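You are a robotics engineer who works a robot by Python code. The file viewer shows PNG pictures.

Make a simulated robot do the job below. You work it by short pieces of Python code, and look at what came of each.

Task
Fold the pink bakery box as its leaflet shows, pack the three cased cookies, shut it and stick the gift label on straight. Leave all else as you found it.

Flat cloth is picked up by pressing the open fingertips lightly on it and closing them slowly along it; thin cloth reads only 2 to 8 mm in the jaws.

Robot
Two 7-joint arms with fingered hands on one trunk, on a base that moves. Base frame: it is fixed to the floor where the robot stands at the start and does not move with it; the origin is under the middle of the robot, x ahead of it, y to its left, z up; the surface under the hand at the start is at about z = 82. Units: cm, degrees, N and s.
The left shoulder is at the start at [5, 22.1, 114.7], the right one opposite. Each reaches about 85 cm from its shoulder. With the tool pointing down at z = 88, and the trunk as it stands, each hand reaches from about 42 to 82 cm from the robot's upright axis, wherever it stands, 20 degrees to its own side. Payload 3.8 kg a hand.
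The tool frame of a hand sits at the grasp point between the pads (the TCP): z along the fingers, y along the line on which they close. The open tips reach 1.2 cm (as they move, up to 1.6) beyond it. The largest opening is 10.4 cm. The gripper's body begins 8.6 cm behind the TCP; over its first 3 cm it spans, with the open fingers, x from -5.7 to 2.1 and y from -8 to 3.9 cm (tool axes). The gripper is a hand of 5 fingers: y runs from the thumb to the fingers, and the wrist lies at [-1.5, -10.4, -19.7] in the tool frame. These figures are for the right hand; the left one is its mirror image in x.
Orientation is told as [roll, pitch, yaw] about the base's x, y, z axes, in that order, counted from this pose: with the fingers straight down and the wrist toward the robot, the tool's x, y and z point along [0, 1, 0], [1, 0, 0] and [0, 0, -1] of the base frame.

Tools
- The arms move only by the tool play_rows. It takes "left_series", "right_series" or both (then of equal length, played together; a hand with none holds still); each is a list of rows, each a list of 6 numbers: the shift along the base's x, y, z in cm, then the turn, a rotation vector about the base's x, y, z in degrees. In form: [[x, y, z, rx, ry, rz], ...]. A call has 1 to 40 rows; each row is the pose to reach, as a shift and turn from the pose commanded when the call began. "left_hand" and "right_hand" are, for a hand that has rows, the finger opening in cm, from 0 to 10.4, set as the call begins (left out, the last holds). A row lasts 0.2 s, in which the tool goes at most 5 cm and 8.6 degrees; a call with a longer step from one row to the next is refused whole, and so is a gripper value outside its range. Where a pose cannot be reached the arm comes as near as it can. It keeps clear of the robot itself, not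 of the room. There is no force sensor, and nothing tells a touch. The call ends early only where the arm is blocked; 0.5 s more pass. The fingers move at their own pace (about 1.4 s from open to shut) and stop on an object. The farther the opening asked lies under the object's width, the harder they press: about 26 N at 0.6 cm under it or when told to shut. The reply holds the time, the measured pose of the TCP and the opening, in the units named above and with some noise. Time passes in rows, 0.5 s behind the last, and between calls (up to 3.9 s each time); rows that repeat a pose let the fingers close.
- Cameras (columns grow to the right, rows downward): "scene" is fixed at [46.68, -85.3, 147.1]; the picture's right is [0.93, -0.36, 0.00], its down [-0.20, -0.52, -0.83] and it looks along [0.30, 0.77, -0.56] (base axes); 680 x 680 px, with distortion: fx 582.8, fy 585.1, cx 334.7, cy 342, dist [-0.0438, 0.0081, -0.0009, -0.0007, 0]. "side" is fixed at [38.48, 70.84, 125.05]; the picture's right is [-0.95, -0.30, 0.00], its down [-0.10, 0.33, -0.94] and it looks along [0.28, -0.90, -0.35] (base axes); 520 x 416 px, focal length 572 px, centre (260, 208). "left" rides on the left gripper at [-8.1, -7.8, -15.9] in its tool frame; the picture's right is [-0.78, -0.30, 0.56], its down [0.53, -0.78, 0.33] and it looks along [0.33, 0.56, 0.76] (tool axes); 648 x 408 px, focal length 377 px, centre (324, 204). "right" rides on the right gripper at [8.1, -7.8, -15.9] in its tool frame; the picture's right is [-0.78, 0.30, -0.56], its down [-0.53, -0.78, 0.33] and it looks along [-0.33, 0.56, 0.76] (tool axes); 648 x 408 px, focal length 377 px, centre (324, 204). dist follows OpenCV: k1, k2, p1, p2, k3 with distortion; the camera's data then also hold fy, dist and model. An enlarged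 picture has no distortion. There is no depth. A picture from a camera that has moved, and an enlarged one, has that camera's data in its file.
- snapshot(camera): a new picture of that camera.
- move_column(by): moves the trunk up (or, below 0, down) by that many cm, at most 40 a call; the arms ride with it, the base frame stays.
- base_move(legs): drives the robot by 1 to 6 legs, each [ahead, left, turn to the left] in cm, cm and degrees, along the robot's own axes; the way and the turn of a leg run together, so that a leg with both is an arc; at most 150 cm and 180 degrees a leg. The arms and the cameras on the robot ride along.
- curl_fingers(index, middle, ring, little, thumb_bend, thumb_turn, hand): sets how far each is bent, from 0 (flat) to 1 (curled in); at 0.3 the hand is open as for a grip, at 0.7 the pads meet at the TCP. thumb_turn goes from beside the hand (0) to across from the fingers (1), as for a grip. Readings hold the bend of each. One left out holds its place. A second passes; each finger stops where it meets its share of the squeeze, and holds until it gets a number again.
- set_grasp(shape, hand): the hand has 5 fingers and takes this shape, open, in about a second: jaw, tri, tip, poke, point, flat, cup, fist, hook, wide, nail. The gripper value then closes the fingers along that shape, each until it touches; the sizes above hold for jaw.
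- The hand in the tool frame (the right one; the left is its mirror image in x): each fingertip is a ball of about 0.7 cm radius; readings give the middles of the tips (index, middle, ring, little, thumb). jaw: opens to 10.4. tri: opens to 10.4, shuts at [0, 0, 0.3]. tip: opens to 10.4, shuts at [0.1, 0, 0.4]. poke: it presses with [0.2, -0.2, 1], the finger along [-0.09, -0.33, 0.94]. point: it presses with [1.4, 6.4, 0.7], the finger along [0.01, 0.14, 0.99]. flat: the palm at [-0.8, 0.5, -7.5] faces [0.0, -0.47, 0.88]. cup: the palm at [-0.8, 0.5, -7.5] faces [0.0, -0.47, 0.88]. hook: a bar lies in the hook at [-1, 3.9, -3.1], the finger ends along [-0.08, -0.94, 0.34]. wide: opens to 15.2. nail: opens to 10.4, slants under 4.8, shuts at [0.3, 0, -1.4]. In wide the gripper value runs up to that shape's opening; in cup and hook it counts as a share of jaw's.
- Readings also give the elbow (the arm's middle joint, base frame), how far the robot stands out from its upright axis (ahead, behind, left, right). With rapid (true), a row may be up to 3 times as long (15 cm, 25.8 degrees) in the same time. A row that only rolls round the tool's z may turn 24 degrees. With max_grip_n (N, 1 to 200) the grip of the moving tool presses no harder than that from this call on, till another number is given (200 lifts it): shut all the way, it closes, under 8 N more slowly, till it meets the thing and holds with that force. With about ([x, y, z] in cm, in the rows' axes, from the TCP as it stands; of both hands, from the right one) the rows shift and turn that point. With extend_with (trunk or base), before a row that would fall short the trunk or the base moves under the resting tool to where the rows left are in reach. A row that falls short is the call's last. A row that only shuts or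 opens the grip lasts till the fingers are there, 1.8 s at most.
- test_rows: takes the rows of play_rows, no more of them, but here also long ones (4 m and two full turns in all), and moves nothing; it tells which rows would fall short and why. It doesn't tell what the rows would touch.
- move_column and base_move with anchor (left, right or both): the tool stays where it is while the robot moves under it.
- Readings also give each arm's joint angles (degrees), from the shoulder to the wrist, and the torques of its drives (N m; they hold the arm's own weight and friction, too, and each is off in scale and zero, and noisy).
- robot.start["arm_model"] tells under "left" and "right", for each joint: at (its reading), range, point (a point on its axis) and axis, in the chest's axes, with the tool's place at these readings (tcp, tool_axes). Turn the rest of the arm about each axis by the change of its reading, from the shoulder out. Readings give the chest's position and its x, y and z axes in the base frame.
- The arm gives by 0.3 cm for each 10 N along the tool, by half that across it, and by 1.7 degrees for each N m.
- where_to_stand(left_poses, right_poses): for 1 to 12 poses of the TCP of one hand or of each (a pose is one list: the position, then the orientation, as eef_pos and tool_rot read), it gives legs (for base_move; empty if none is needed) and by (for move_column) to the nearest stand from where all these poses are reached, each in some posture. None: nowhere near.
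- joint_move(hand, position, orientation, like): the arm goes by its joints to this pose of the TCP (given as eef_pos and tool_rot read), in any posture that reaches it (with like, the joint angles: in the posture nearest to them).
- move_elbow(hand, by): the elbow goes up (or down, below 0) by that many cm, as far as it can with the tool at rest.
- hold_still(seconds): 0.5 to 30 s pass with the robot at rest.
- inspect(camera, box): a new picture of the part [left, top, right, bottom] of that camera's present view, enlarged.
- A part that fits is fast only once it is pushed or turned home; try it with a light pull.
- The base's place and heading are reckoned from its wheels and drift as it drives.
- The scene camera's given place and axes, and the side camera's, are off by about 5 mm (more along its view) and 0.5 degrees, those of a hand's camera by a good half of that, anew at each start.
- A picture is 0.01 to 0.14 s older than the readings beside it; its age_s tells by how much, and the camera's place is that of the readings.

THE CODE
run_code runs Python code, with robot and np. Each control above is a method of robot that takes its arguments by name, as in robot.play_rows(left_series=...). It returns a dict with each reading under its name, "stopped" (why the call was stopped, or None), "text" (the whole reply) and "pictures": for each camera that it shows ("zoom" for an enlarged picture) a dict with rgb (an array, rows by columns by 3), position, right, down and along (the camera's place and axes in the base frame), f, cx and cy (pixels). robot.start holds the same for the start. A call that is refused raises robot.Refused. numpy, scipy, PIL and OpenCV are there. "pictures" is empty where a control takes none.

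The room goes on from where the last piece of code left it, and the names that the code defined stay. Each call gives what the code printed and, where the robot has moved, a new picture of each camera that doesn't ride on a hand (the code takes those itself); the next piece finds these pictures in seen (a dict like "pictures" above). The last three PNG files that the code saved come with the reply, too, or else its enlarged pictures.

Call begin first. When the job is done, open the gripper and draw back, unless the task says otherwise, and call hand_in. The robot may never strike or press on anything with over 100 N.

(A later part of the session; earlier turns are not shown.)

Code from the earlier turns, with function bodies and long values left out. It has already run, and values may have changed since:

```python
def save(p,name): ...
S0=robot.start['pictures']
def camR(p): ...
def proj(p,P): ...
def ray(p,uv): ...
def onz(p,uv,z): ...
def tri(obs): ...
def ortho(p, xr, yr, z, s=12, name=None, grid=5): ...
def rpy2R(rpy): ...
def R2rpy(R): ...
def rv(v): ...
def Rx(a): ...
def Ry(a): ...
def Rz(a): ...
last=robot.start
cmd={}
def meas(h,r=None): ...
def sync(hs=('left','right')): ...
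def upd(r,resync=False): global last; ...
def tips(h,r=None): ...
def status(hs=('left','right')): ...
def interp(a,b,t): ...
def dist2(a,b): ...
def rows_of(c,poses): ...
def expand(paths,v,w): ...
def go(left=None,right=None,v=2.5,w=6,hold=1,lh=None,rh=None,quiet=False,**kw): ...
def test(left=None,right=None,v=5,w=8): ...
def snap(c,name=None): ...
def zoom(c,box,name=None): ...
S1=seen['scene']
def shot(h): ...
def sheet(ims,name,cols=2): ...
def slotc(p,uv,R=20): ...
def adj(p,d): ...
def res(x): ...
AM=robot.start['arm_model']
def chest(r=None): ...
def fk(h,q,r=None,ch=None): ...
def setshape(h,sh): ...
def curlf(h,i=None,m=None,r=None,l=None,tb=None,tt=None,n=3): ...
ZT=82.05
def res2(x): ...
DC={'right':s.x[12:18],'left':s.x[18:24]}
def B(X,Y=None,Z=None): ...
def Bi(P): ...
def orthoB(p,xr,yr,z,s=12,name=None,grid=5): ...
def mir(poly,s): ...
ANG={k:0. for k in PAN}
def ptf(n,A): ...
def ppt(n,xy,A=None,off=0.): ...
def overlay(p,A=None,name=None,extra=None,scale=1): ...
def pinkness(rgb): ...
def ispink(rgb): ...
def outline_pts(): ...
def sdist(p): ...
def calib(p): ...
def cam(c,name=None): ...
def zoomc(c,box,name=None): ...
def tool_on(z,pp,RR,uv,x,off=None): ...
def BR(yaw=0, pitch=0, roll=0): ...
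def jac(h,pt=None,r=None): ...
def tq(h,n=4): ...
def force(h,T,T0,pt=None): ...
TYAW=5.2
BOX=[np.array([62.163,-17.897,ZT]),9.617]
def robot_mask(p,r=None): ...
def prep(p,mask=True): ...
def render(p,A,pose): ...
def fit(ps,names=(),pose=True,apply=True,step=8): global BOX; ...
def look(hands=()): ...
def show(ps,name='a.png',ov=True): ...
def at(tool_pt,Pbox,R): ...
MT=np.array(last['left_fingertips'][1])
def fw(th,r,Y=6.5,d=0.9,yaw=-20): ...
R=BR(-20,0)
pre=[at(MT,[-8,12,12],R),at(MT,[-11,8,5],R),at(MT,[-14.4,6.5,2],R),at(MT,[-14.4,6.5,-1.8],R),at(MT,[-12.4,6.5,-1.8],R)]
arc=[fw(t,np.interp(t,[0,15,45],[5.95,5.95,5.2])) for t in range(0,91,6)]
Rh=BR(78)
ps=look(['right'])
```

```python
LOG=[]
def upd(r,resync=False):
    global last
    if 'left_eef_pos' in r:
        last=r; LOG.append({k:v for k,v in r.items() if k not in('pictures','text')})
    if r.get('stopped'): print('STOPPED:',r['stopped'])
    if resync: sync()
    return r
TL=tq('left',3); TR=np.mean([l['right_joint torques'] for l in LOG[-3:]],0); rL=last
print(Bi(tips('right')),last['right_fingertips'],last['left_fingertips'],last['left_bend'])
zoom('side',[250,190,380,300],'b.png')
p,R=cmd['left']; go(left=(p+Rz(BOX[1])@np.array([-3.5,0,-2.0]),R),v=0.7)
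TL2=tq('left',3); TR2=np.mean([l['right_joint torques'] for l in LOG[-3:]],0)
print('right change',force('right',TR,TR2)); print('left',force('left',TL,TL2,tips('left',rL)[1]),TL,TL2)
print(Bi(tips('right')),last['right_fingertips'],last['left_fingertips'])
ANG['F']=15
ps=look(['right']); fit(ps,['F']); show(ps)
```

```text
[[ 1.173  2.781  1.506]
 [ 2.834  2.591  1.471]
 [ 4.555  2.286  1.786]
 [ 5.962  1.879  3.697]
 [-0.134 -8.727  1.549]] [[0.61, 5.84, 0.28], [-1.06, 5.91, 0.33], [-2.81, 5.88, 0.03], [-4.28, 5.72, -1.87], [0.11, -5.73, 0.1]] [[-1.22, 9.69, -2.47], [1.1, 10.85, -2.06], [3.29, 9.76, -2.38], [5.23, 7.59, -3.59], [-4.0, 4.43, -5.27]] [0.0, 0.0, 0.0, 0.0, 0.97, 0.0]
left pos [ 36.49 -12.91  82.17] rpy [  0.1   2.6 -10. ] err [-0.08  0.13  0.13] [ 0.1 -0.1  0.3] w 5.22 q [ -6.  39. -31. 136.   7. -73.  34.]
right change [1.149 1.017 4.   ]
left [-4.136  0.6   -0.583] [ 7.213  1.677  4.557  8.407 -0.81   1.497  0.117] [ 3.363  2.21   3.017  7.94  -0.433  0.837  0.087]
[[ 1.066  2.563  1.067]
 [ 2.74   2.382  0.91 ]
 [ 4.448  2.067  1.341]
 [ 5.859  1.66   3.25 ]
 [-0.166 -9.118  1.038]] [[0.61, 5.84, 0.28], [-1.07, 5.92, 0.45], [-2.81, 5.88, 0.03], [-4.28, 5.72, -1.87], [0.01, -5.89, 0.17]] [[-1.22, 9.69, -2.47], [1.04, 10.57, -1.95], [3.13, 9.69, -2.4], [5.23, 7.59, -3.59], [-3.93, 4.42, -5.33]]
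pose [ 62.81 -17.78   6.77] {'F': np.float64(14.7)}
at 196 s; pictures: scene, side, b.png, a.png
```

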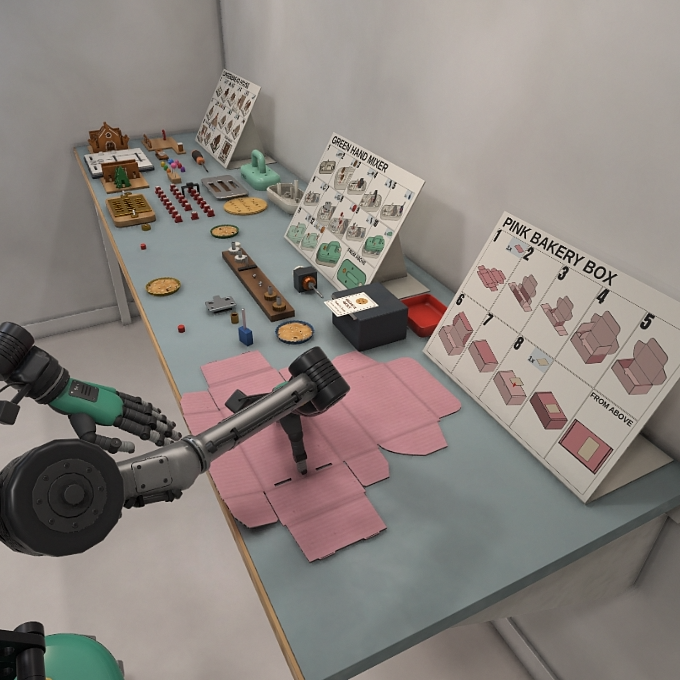

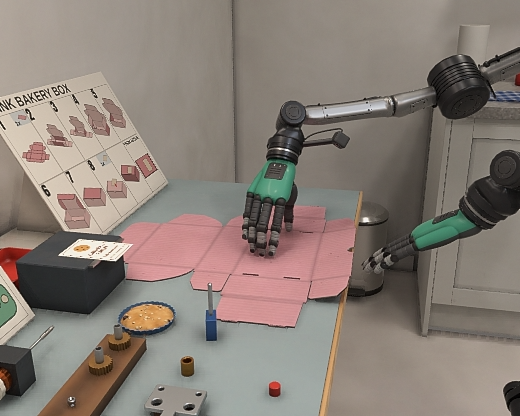

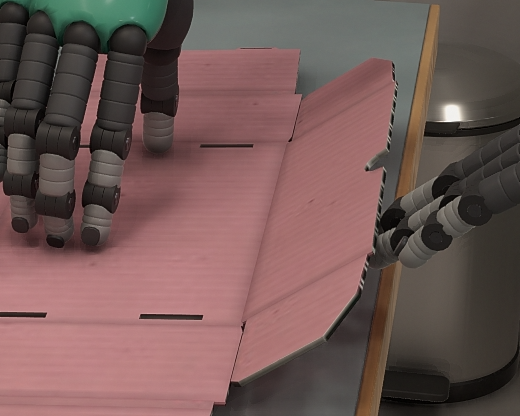

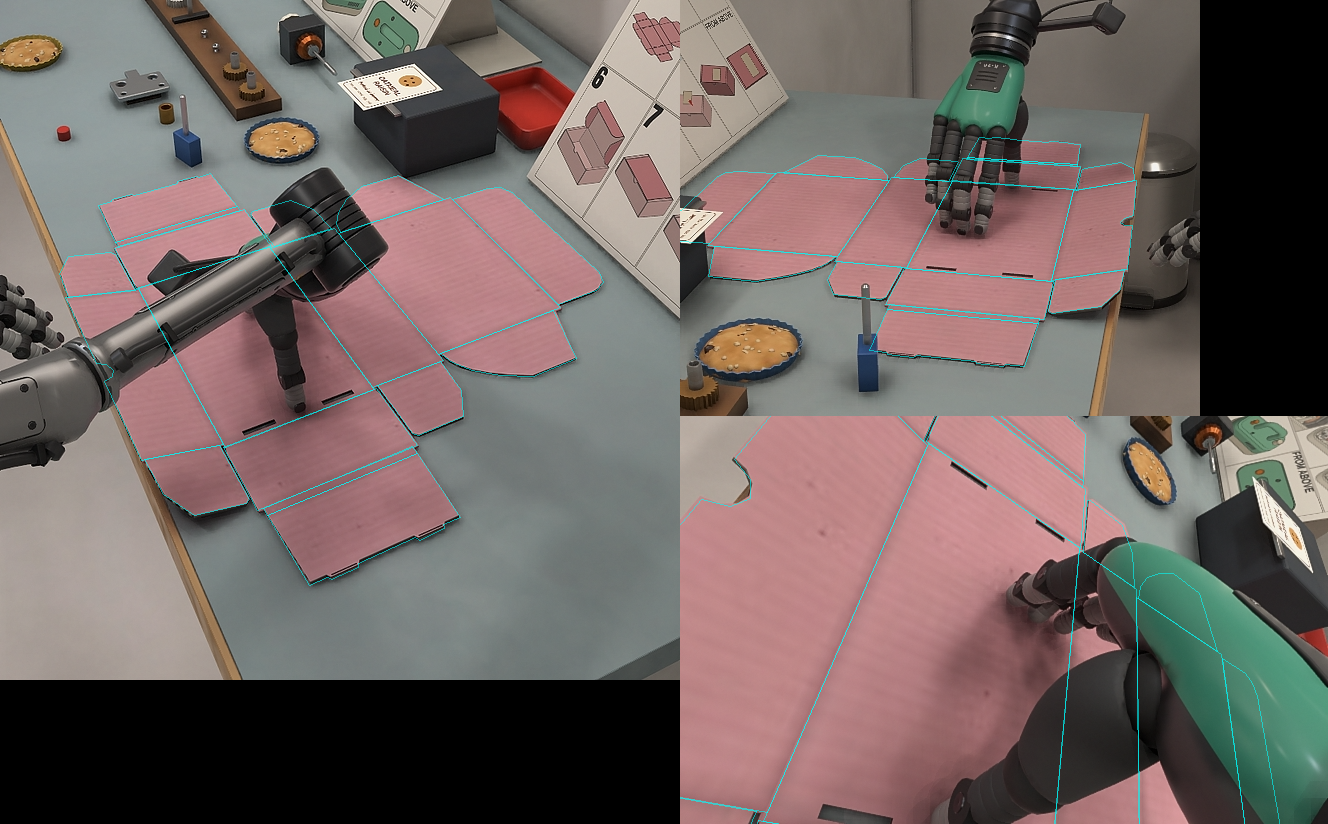

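```python
Rh=BR(80)
go(right=(cmd['right'][0]+[0,0,1.2],None),v=0.6,quiet=True)
go(right=(B(0,-3,2.0),Rh),v=1,quiet=True); T0=tq('right',3); go(right=(B(0,-3,0.2),Rh),v=0.4)
print(force('right',tq('right',3),T0),Bi(tips('right')))
def fw(th,r,Y=5.0,d=0.9,yaw=-15):
    t=np.radians(th); P=np.array([-6.4-r*np.cos(t)-d*np.sin(t),Y,0.2+r*np.sin(t)-d*np.cos(t)])
    return at(MT,P,BR(yaw,np.interp(th,[20,50,90,135,160],[-12,-5,5,25,40])))
pre=[at(MT,[-14.3,5,0.5],BR(-15,-12)),at(MT,[-12.6,5,0.6],BR(-15,-12))]
arc=[fw(t,np.interp(t,[18,40],[5.5,5.0])) for t in range(18,106,4)]+[fw(105,5)]
print(test(left=pre+arc))
go(left=pre,v=1,quiet=True); go(left=arc[:10],v=0.8)
ANG['F']=54; ps=look(['right']); fit(ps,['F']); show(ps)
```

```text
right pos [ 63.08 -20.63  83.31] rpy [-0.8 -1.2 86.8] err [-0.08  0.12  1.06] [ 1.2 -0.9  0. ] w 9.79 q [ 60.   4. -47.  42.  72. -66. -64.]
[-1.812 -2.329 15.327] [[ 0.301  2.838  1.136]
 [ 1.901  2.512  0.984]
 [ 3.675  2.302  1.429]
 [ 5.066  1.85   3.341]
 [-1.077 -8.866  0.974]]
every row is in reach
left fingertips at the last pose, as now bent (base frame): [[55.2, -15.7, 88.1], [56.3, -13.7, 87.4], [55.8, -11.4, 88.0], [54.3, -9.0, 89.6], [50.2, -17.9, 91.9]]
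left pos [ 41.58 -13.56  82.92] rpy [ 0.  -3.3 -8.2] err [-0.2   0.06 -0.14] [0.1 0.7 0. ] w 5.18 q [ -0.  35. -33. 130.   4. -70.  35.]
pose [ 62.84 -17.71   6.73] {'F': np.float64(53.2)}
at 208 s; pictures: scene, side, a.png
```

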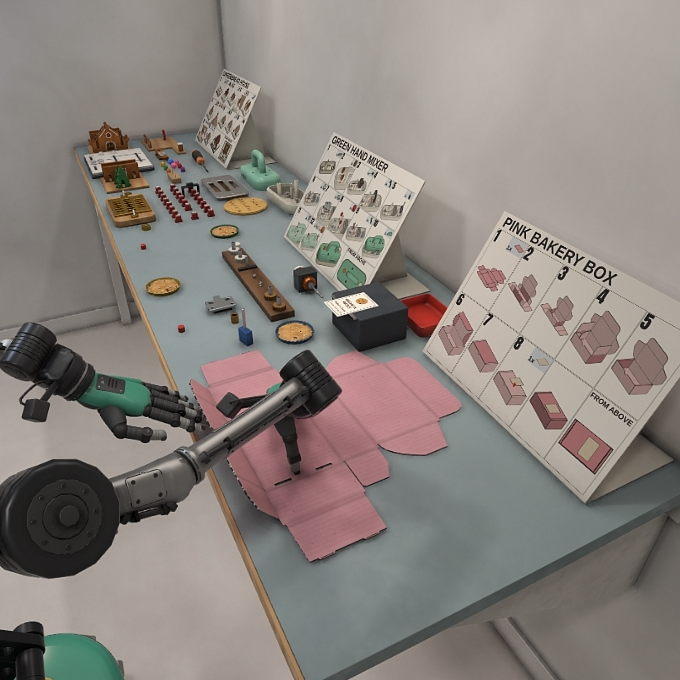

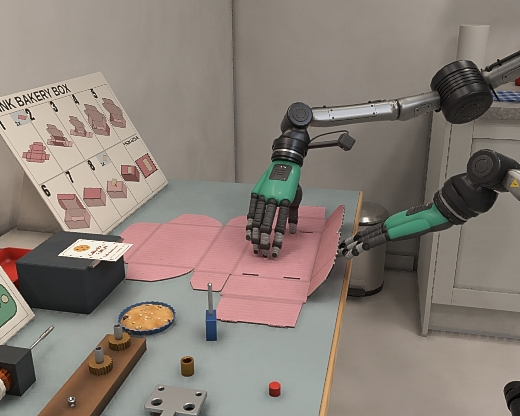

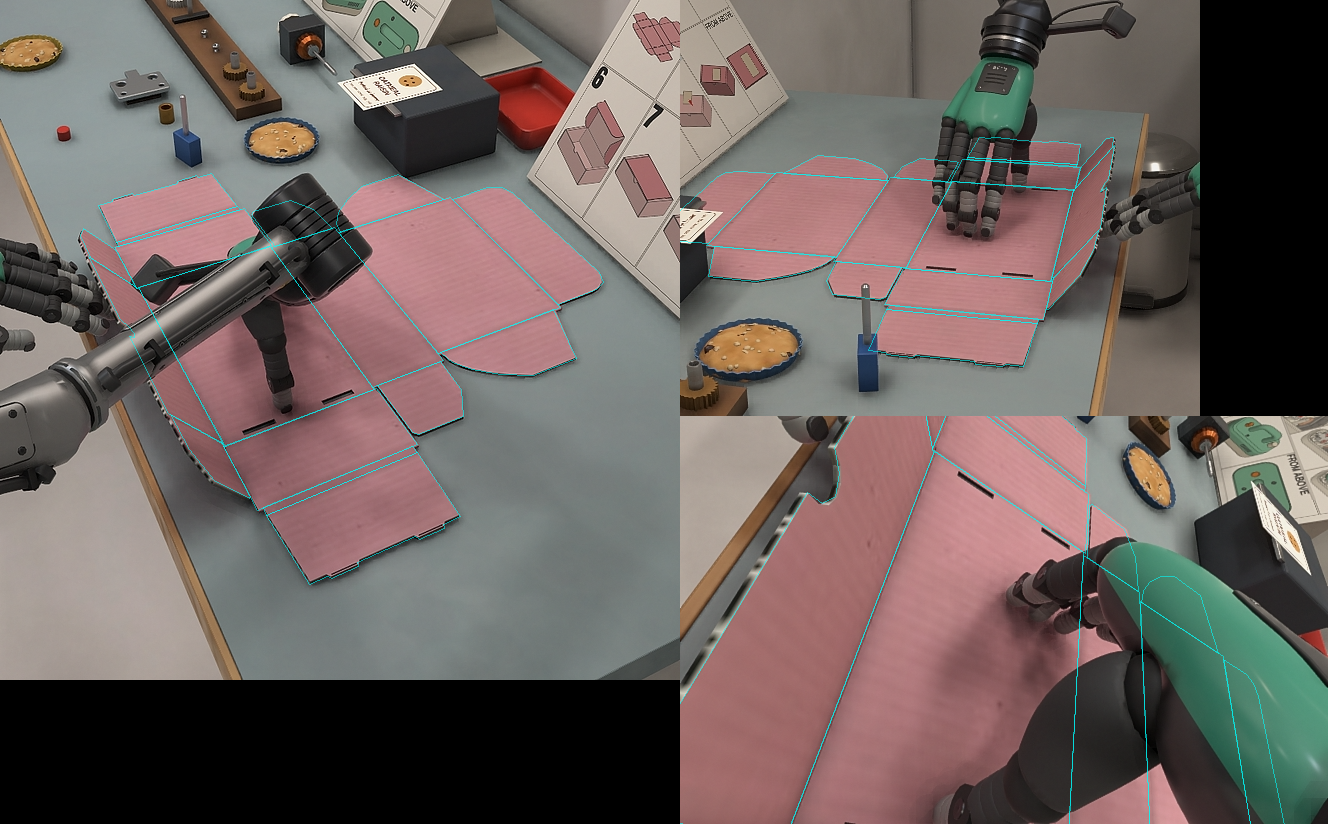

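```python
go(left=arc[10:],v=0.8)
ANG['F']=104; ps=look(['right']); fit(ps,['F']); TL=tq('left',3); rL=last
go(left=[fw(t,5) for t in range(100,55,-5)],v=0.8,quiet=True); 
ANG['F']=80; ps=look(['right']); fit(ps,['F']); show(ps)
upd(robot.hold_still(seconds=10)); ps=look(['right']); fit(ps,['F'],pose=False)
```

```text
left pos [ 45.37 -13.15  87.8 ] rpy [ 0.  11.7 -8.4] err [-0.13 -0.06  0.28] [ 0.   0.  -0.2] w 5.17 q [ 20.  26. -31. 120.  22. -94.  27.]
pose [ 62.82 -17.71   6.72] {'F': np.float64(104.2)}
pose [ 62.82 -17.71   6.74] {'F': np.float64(77.7)}
pose [ 62.82 -17.71   6.74] {'F': np.float64(77.7)}
at 233 s; pictures: scene, side, a.png
```

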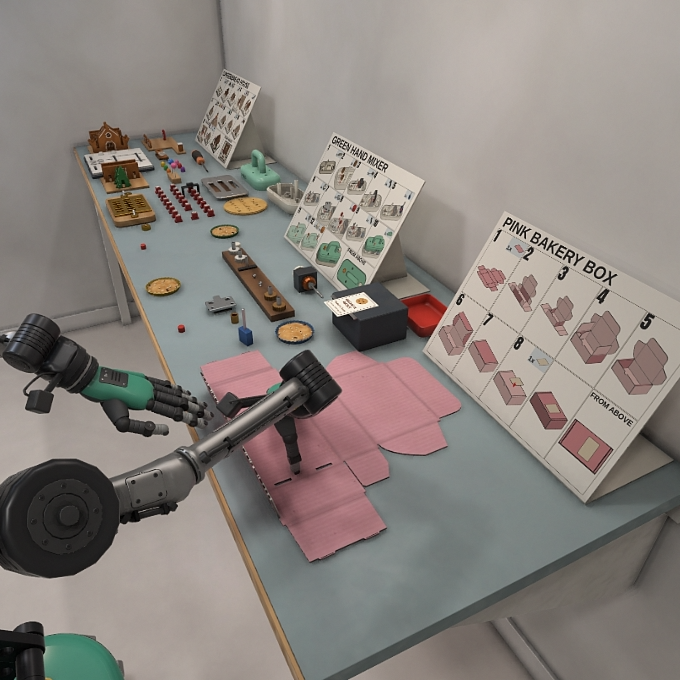

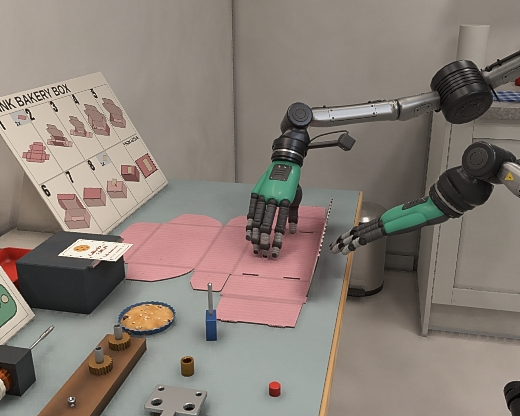

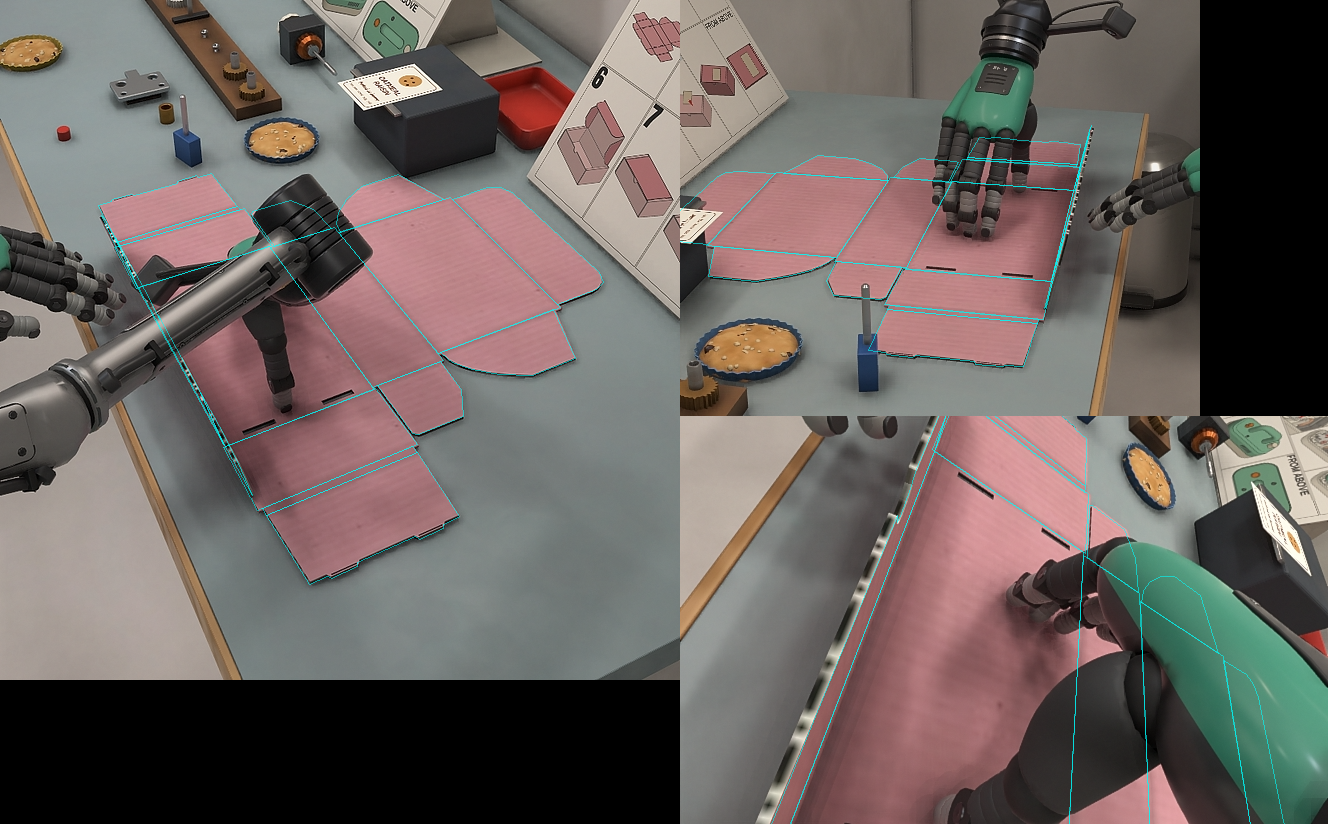

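```python
go(left=[fw(t,5) for t in list(range(65,118,4))+[118.5]],v=0.8,hold=3)
ANG['F']=117; ps=look(['right']); fit(ps,['F'])
go(left=[fw(t,5) for t in range(115,65,-5)],v=0.8,quiet=True); 
ANG['F']=88; ps=look(['right']); fit(ps,['F']); show(ps)
```

```text
left pos [ 46.48 -12.87  88.62] rpy [-0.1 17.5 -8. ] err [-0.28  0.02  0.22] [-0.1 -0.2  0.3] w 5.14 q [  26.   23.  -31.  114.   25. -100.   26.]
pose [ 62.8  -17.72   6.73] {'F': np.float64(115.2)}
pose [ 62.8  -17.78   6.77] {'F': np.float64(87.1)}
at 244 s; pictures: scene, side, a.png
```

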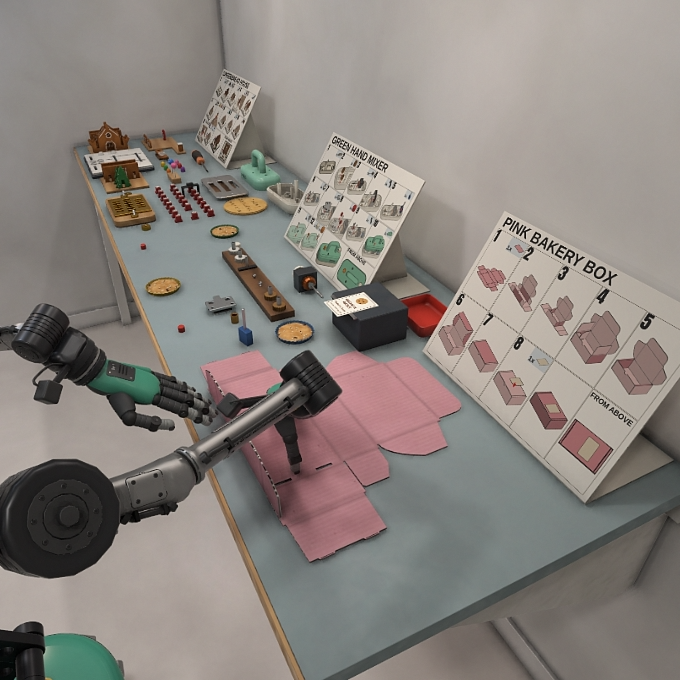

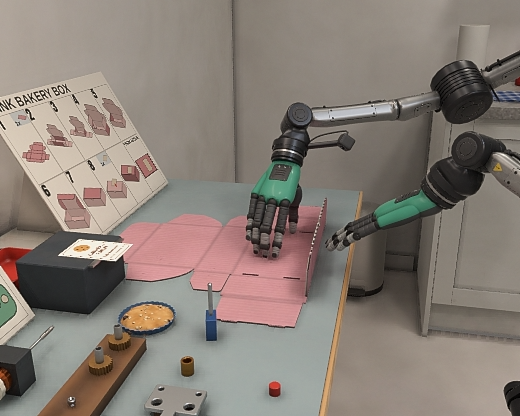

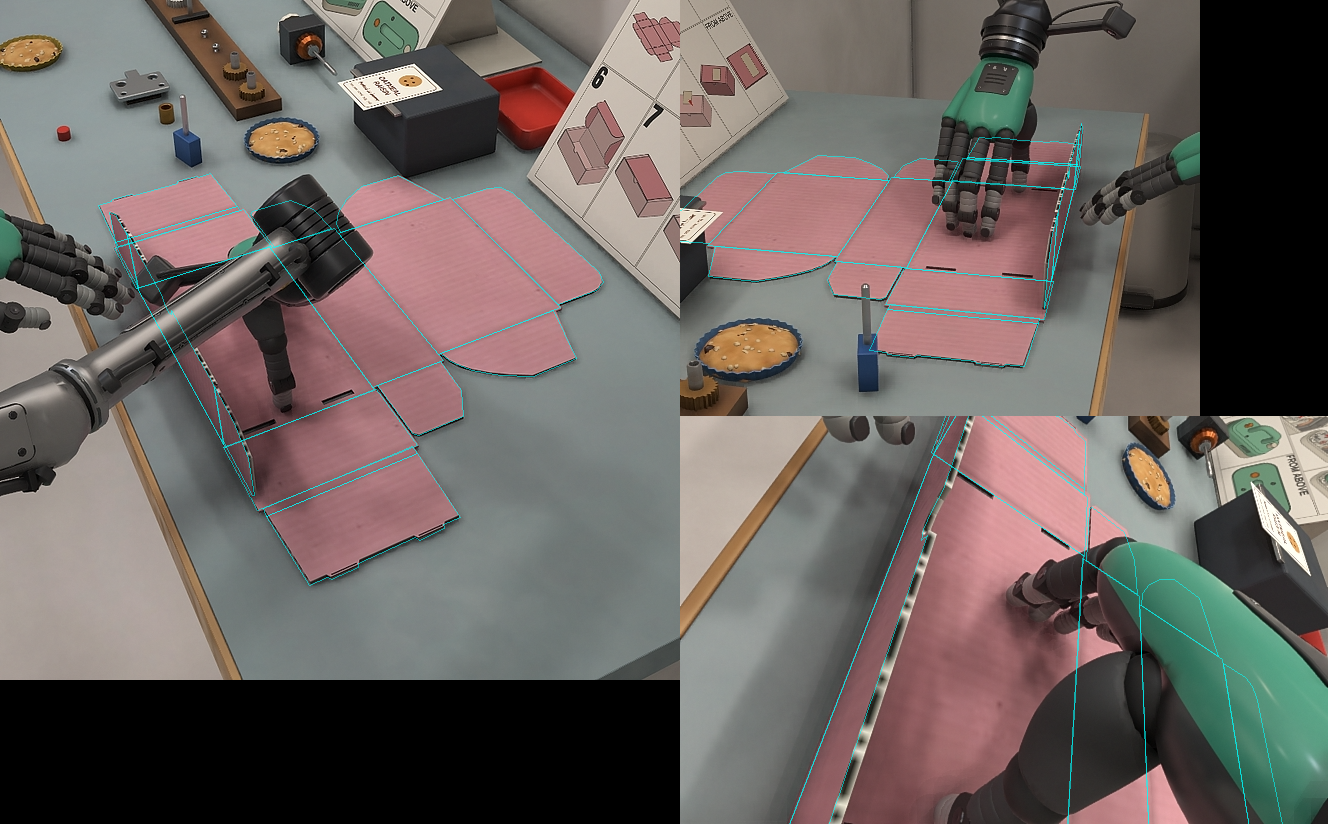

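```python
go(left=[fw(t,5) for t in list(range(75,122,4))+[122.8]],v=0.8,hold=3)
ANG['F']=119; ps=look(['right']); fit(ps,['F'],pose=False)
go(left=[fw(t,5) for t in range(115,65,-5)],v=0.8,quiet=True); 
ANG['F']=90; ps=look(['right']); fit(ps,['F'])
go(right=(B(1,-3,3),None),v=0.8,quiet=True)
go(left=at(MT,[-6,14,14],BR(-25,15)),right=(B(1,-6,13),BR(70)))
ps=look(['right','left']); fit(ps,['F','OR','OL','K']); show(ps)
```

```text
left pos [ 47.1  -12.92  88.77] rpy [-0.1 19.1 -8.2] err [-0.04  0.01  0.15] [-0.2 -0.5  0.1] w 5.17 q [  28.   22.  -31.  111.   26. -102.   25.]
pose [ 62.8  -17.78   6.77] {'F': np.float64(121.0)}
pose [ 62.81 -17.75   6.74] {'F': np.float64(91.6)}
left pos [44.8  -2.28 96.96] rpy [  0.1  15.  -18. ] err [ 0.11 -0.02  0.08] [ 0.1 -0.   0.2] w 5.16 q [  26.   42.  -15.  123.   50. -102.   14.]
right pos [ 64.37 -23.83  95.18] rpy [-0.2 -0.3 77.1] err [-0.13 -0.24  0.13] [ 0.2 -0.3  0.4] w 10.39 q [ 63.  14. -46.  63.  70. -75. -41.]
pose [ 62.82 -17.69   6.59] {'F': np.float64(90.9), 'OR': np.float64(0.6), 'OL': np.float64(0.4), 'K': np.float64(0.0)}
at 261 s; pictures: scene, side, a.png
```

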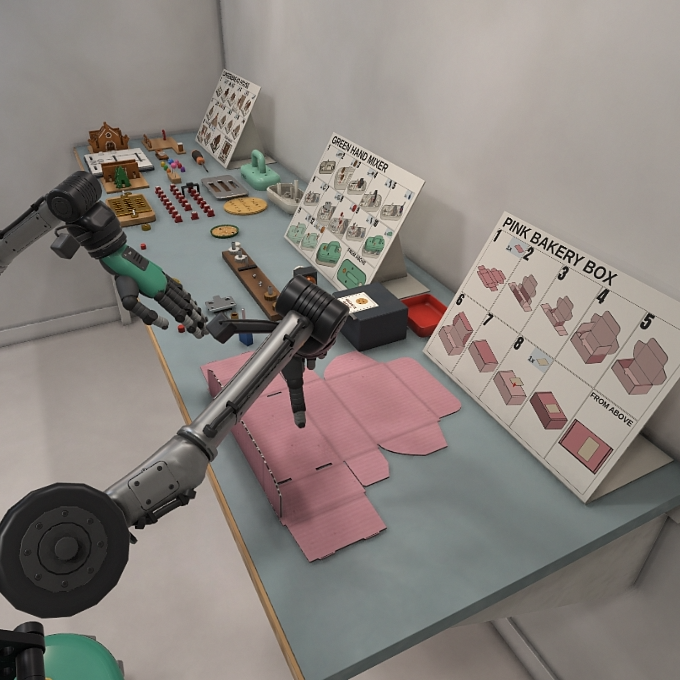

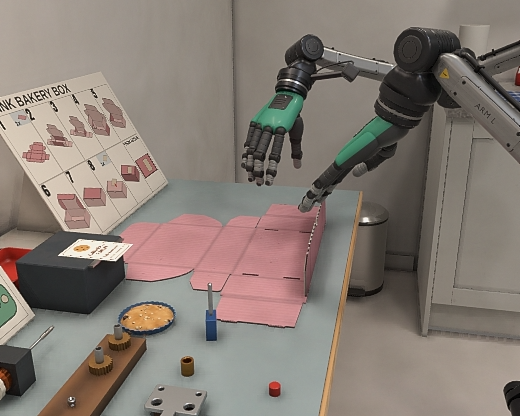

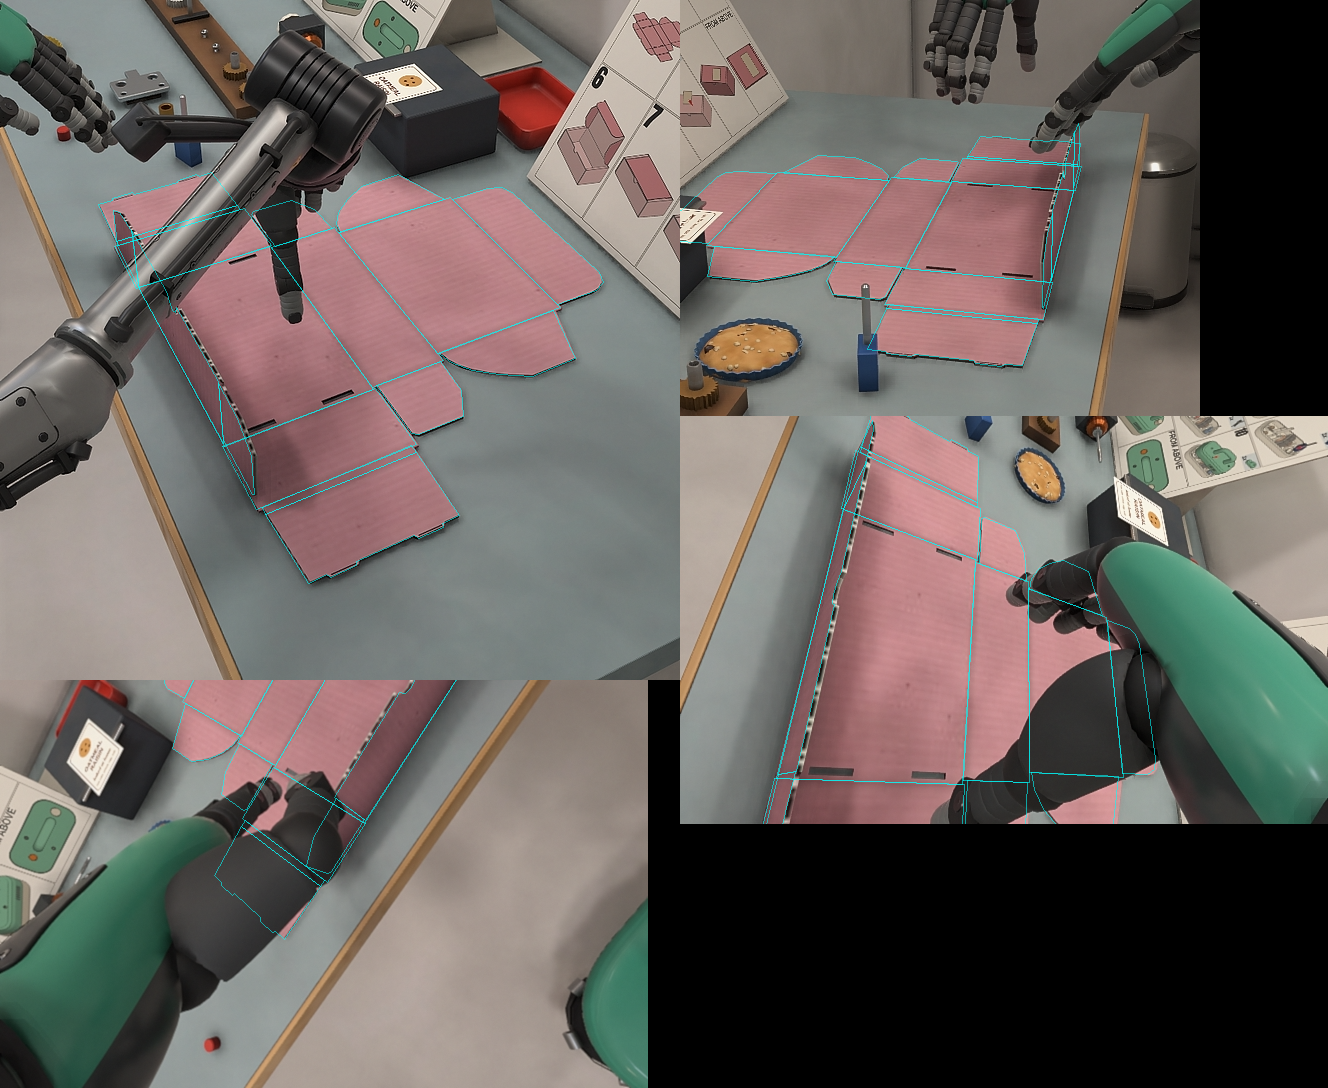

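```python
for n in ('OR','OL','K'): ANG[n]=0
go(right=[(B(0,-22,14),BR(30)),([62,-47,100],rpy2R([0,0,-20]))])
setshape('right','nail')
ims=[]
for w in (5,4,2.5,1):
    go(right=(None,None),rh=w,hold=8,quiet=True); print(w,last['right_width'],last['right_fingertips'][0],last['right_fingertips'][4])
    u,v=proj(S1,meas('right')[0])[0]
    z=zoom('scene',[u-57,v-80,u+57,v+34]); ims.append(z['rgb'][150:620])
sheet(ims,'a.png')
```

```text
right pos [ 61.93 -46.97 100.19] rpy [ -0.1  -0.1 -19.6] err [-0.07  0.03  0.19] [-0.1 -0.1  0.4] w 10.39 q [ 48.  40. -35. 106.  26. -98.  56.]
5 5.0 [0.03, 3.24, -1.09] [-0.04, -3.29, -1.31]
4 4.08 [0.16, 2.75, -1.41] [0.14, -2.85, -1.46]
2.5 2.55 [0.22, 1.95, -1.36] [0.21, -2.02, -1.52]
1 1.13 [0.35, 1.25, -1.43] [0.33, -1.24, -1.52]
at 277 s; pictures: scene, side, a.png
```

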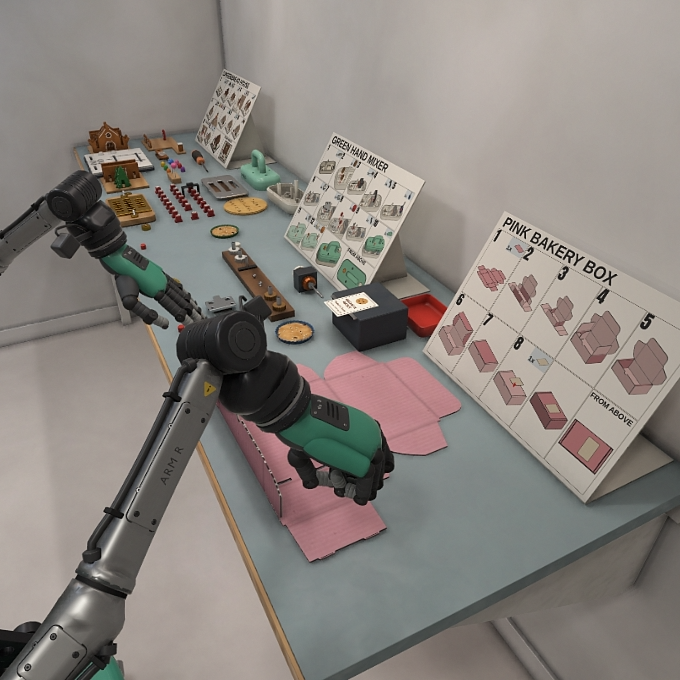

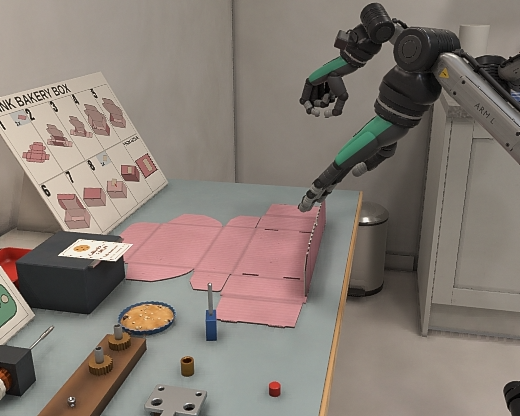

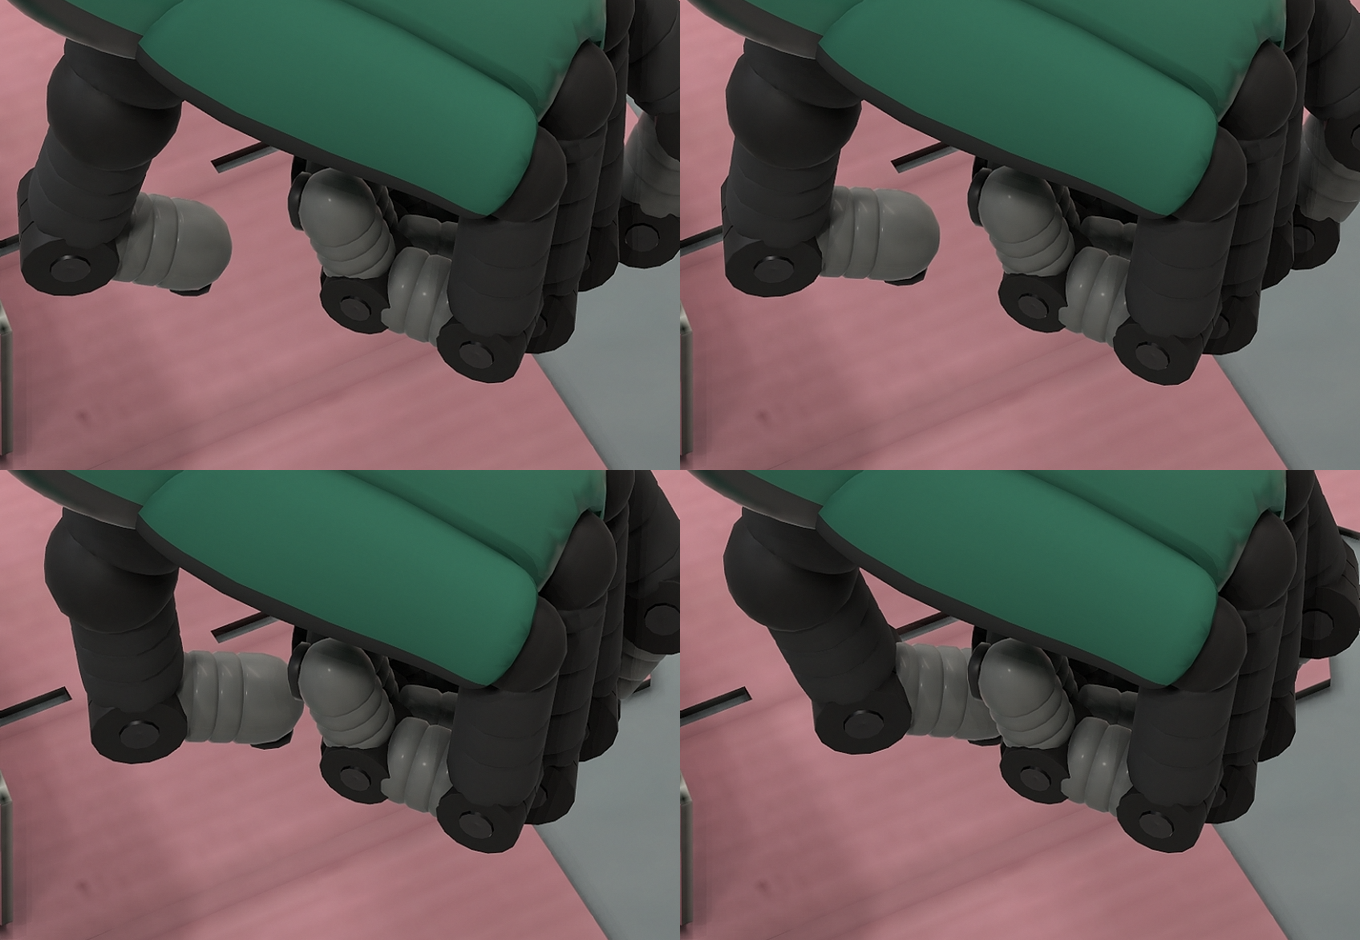

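```python
sc=adj(S1,DC['scene'])
E=onz(sc,[(340,668),(660,506)],ZT); Fp=onz(sc,[(236,545),(298,672)],ZT); print(E,Fp)
print('base front',onz(adj(S0['scene'],DC['scene']),[(102,600),(100,660)],20))
print(np.degrees(np.arctan2(*(E[1]-E[0])[[1,0]])))
I=ortho(sc,(45,110),(-62,-30),ZT,14,'b.png',2)
setshape('right','jaw')
R=BR(0)
go(right=[(B(-6.55,-2.5,14),R)],rh=5,hold=4)
go(right=(B(-6.55,-2.5,4.7),R),v=1.5)
print(Bi(tips('right')))
overlay(cam('right'),name='a.png')
```

```text
[[ 58.657 -55.973  82.05 ]
 [109.751 -51.48   82.05 ]] [[ 51.59  -35.964  82.05 ]
 [ 54.173 -54.738  82.05 ]]
base front [[22.896  7.458 20.   ]
 [21.682 -7.406 20.   ]]
5.0258743567488064
right pos [ 56.31 -21.18  96.31] rpy [-0.3 -0.2  6.7] err [-0.29 -0.25  0.26] [-0.3 -0.2  0.1] w 4.97 q [ 53.  14. -55. 100.  18. -94.  54.]
right pos [ 56.31 -20.89  86.86] rpy [-0.3 -0.2  6.7] err [-0.29  0.04  0.11] [-0.3 -0.2  0.1] w 4.97 q [ 47.  15. -60.  93.  13. -82.  58.]
[[ -3.64   -1.826   4.378]
 [ -3.598  -3.525   4.447]
 [ -3.555  -5.234   4.706]
 [ -3.357  -6.757   6.035]
 [-10.05   -2.387   4.419]]
at 285 s; pictures: scene, side, b.png, a.png
```

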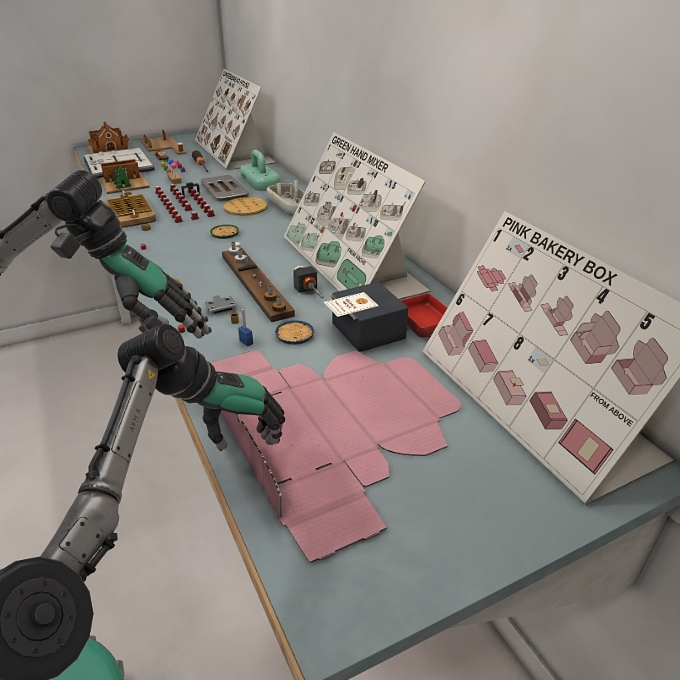

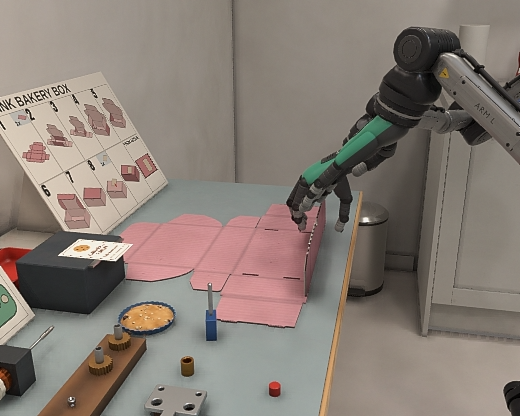

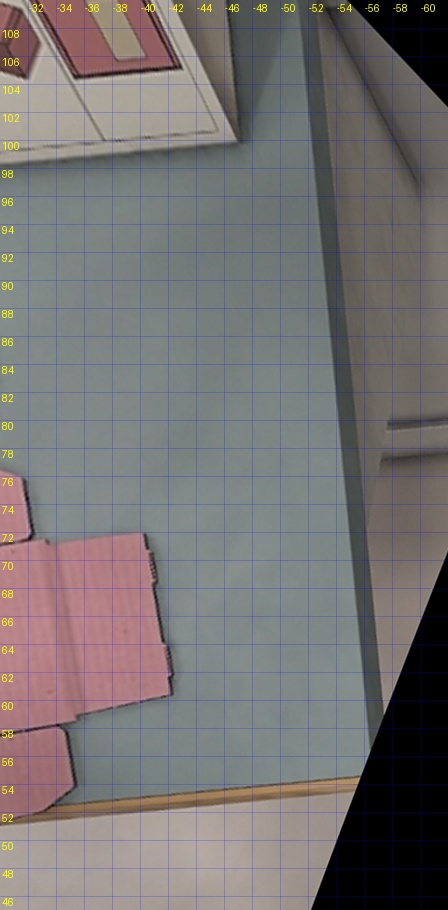

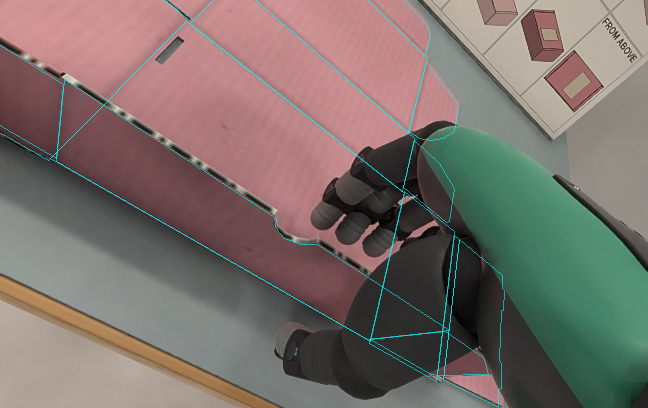

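```python
TO=np.array([54.3,-56.5,ZT])
def TT(x,y,z=0): return TO+Rz(TYAW)@np.array([x,y,z],float)
def Ti(P): return (np.array(P)-TO)@Rz(TYAW)
print(Ti(BOX[0]))
go(right=(None,None),rh=0,hold=8,max_grip_n=14); print(Bi(tips('right')))
def carry(h,c,yaw,dz=0,v=1.0,w=2):
    global BOX
    pb=Bi(cmd[h][0]); Rb=Rz(-BOX[1])@cmd[h][1]
    BOX=[np.array([c[0],c[1],ZT]),yaw]
    return go(**{h:(B(pb)+[0,0,dz],Rz(yaw)@Rb)},v=v,w=w,hold=2)
carry('right',TT(9.8,24),TYAW)
SB=[150,300,530,680]
ps=look(['right']); fit(ps,['F']); show(ps)
```

```text
[11.999 37.876  0.   ]
right pos [ 56.33 -20.88  86.82] rpy [-0.3 -0.2  6.8] err [-0.27  0.05  0.07] [-0.3 -0.2  0.2] w 0.0 q [ 47.  15. -60.  93.  13. -82.  58.]
[[-6.431 -1.643  4.327]
 [-6.364 -3.592  4.428]
 [-6.53  -5.27   4.856]
 [-6.659 -6.645  6.043]
 [-7.9   -2.247  4.495]]
right pos [ 55.52 -34.92  86.87] rpy [-0.5 -0.2  5.6] err [-0.07 -0.13  0.12] [-0.5 -0.2  0.4] w 0.0 q [ 38.  38. -52. 111.  20. -78.  54.]
pose [ 61.6  -32.04   4.22] {'F': np.float64(87.5)}
at 292 s; pictures: scene, side, a.png
```

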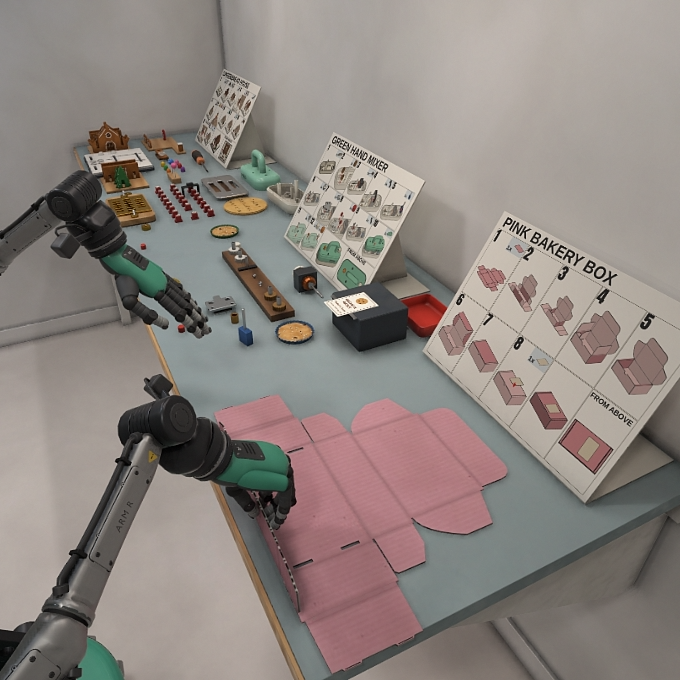

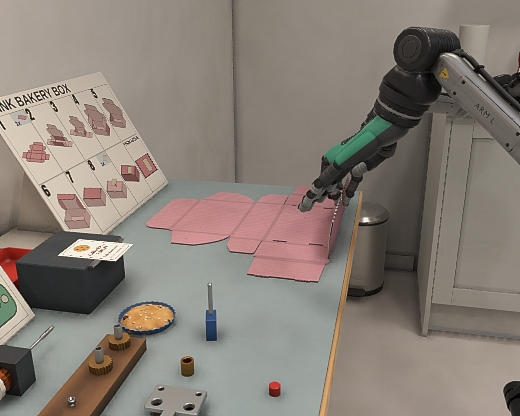

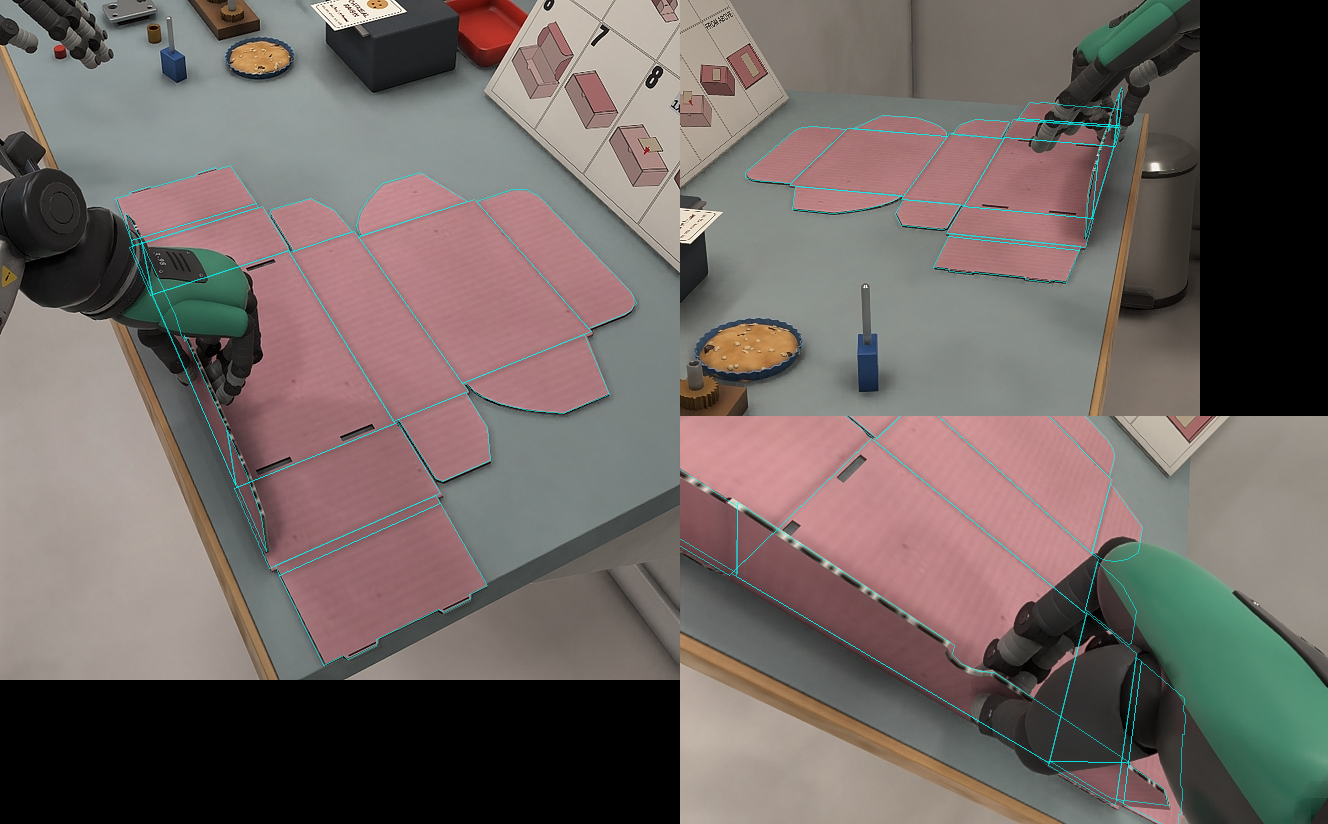

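```python
carry('right',TT(10.3,9.7),TYAW-12)
go(right=(None,None),rh=5,hold=6,quiet=True)
go(right=(cmd['right'][0]+[0,0,12],None))
SB=[200,360,520,680]; DB=[150,130,390,322]
ps=look(['right']); fit(ps,['F']); show(ps); print(Ti(BOX[0]))
```

```text
right pos [ 57.15 -47.55  86.88] rpy [ 0.   0.1 -5.6] err [-0.1  -0.09  0.13] [0.  0.1 0.2] w 0.0 q [ 32.  54. -43. 112.  27. -72.  57.]
right pos [ 57.21 -47.57  98.91] rpy [ 0.   0.1 -5.5] err [-0.04 -0.11  0.16] [0.  0.1 0.3] w 4.94 q [ 43.  56. -37. 118.  39. -86.  53.]
pose [ 63.79 -46.13  -7.56] {'F': np.float64(88.1)}
[10.391  9.466  0.   ]
at 300 s; pictures: scene, side, a.png
```

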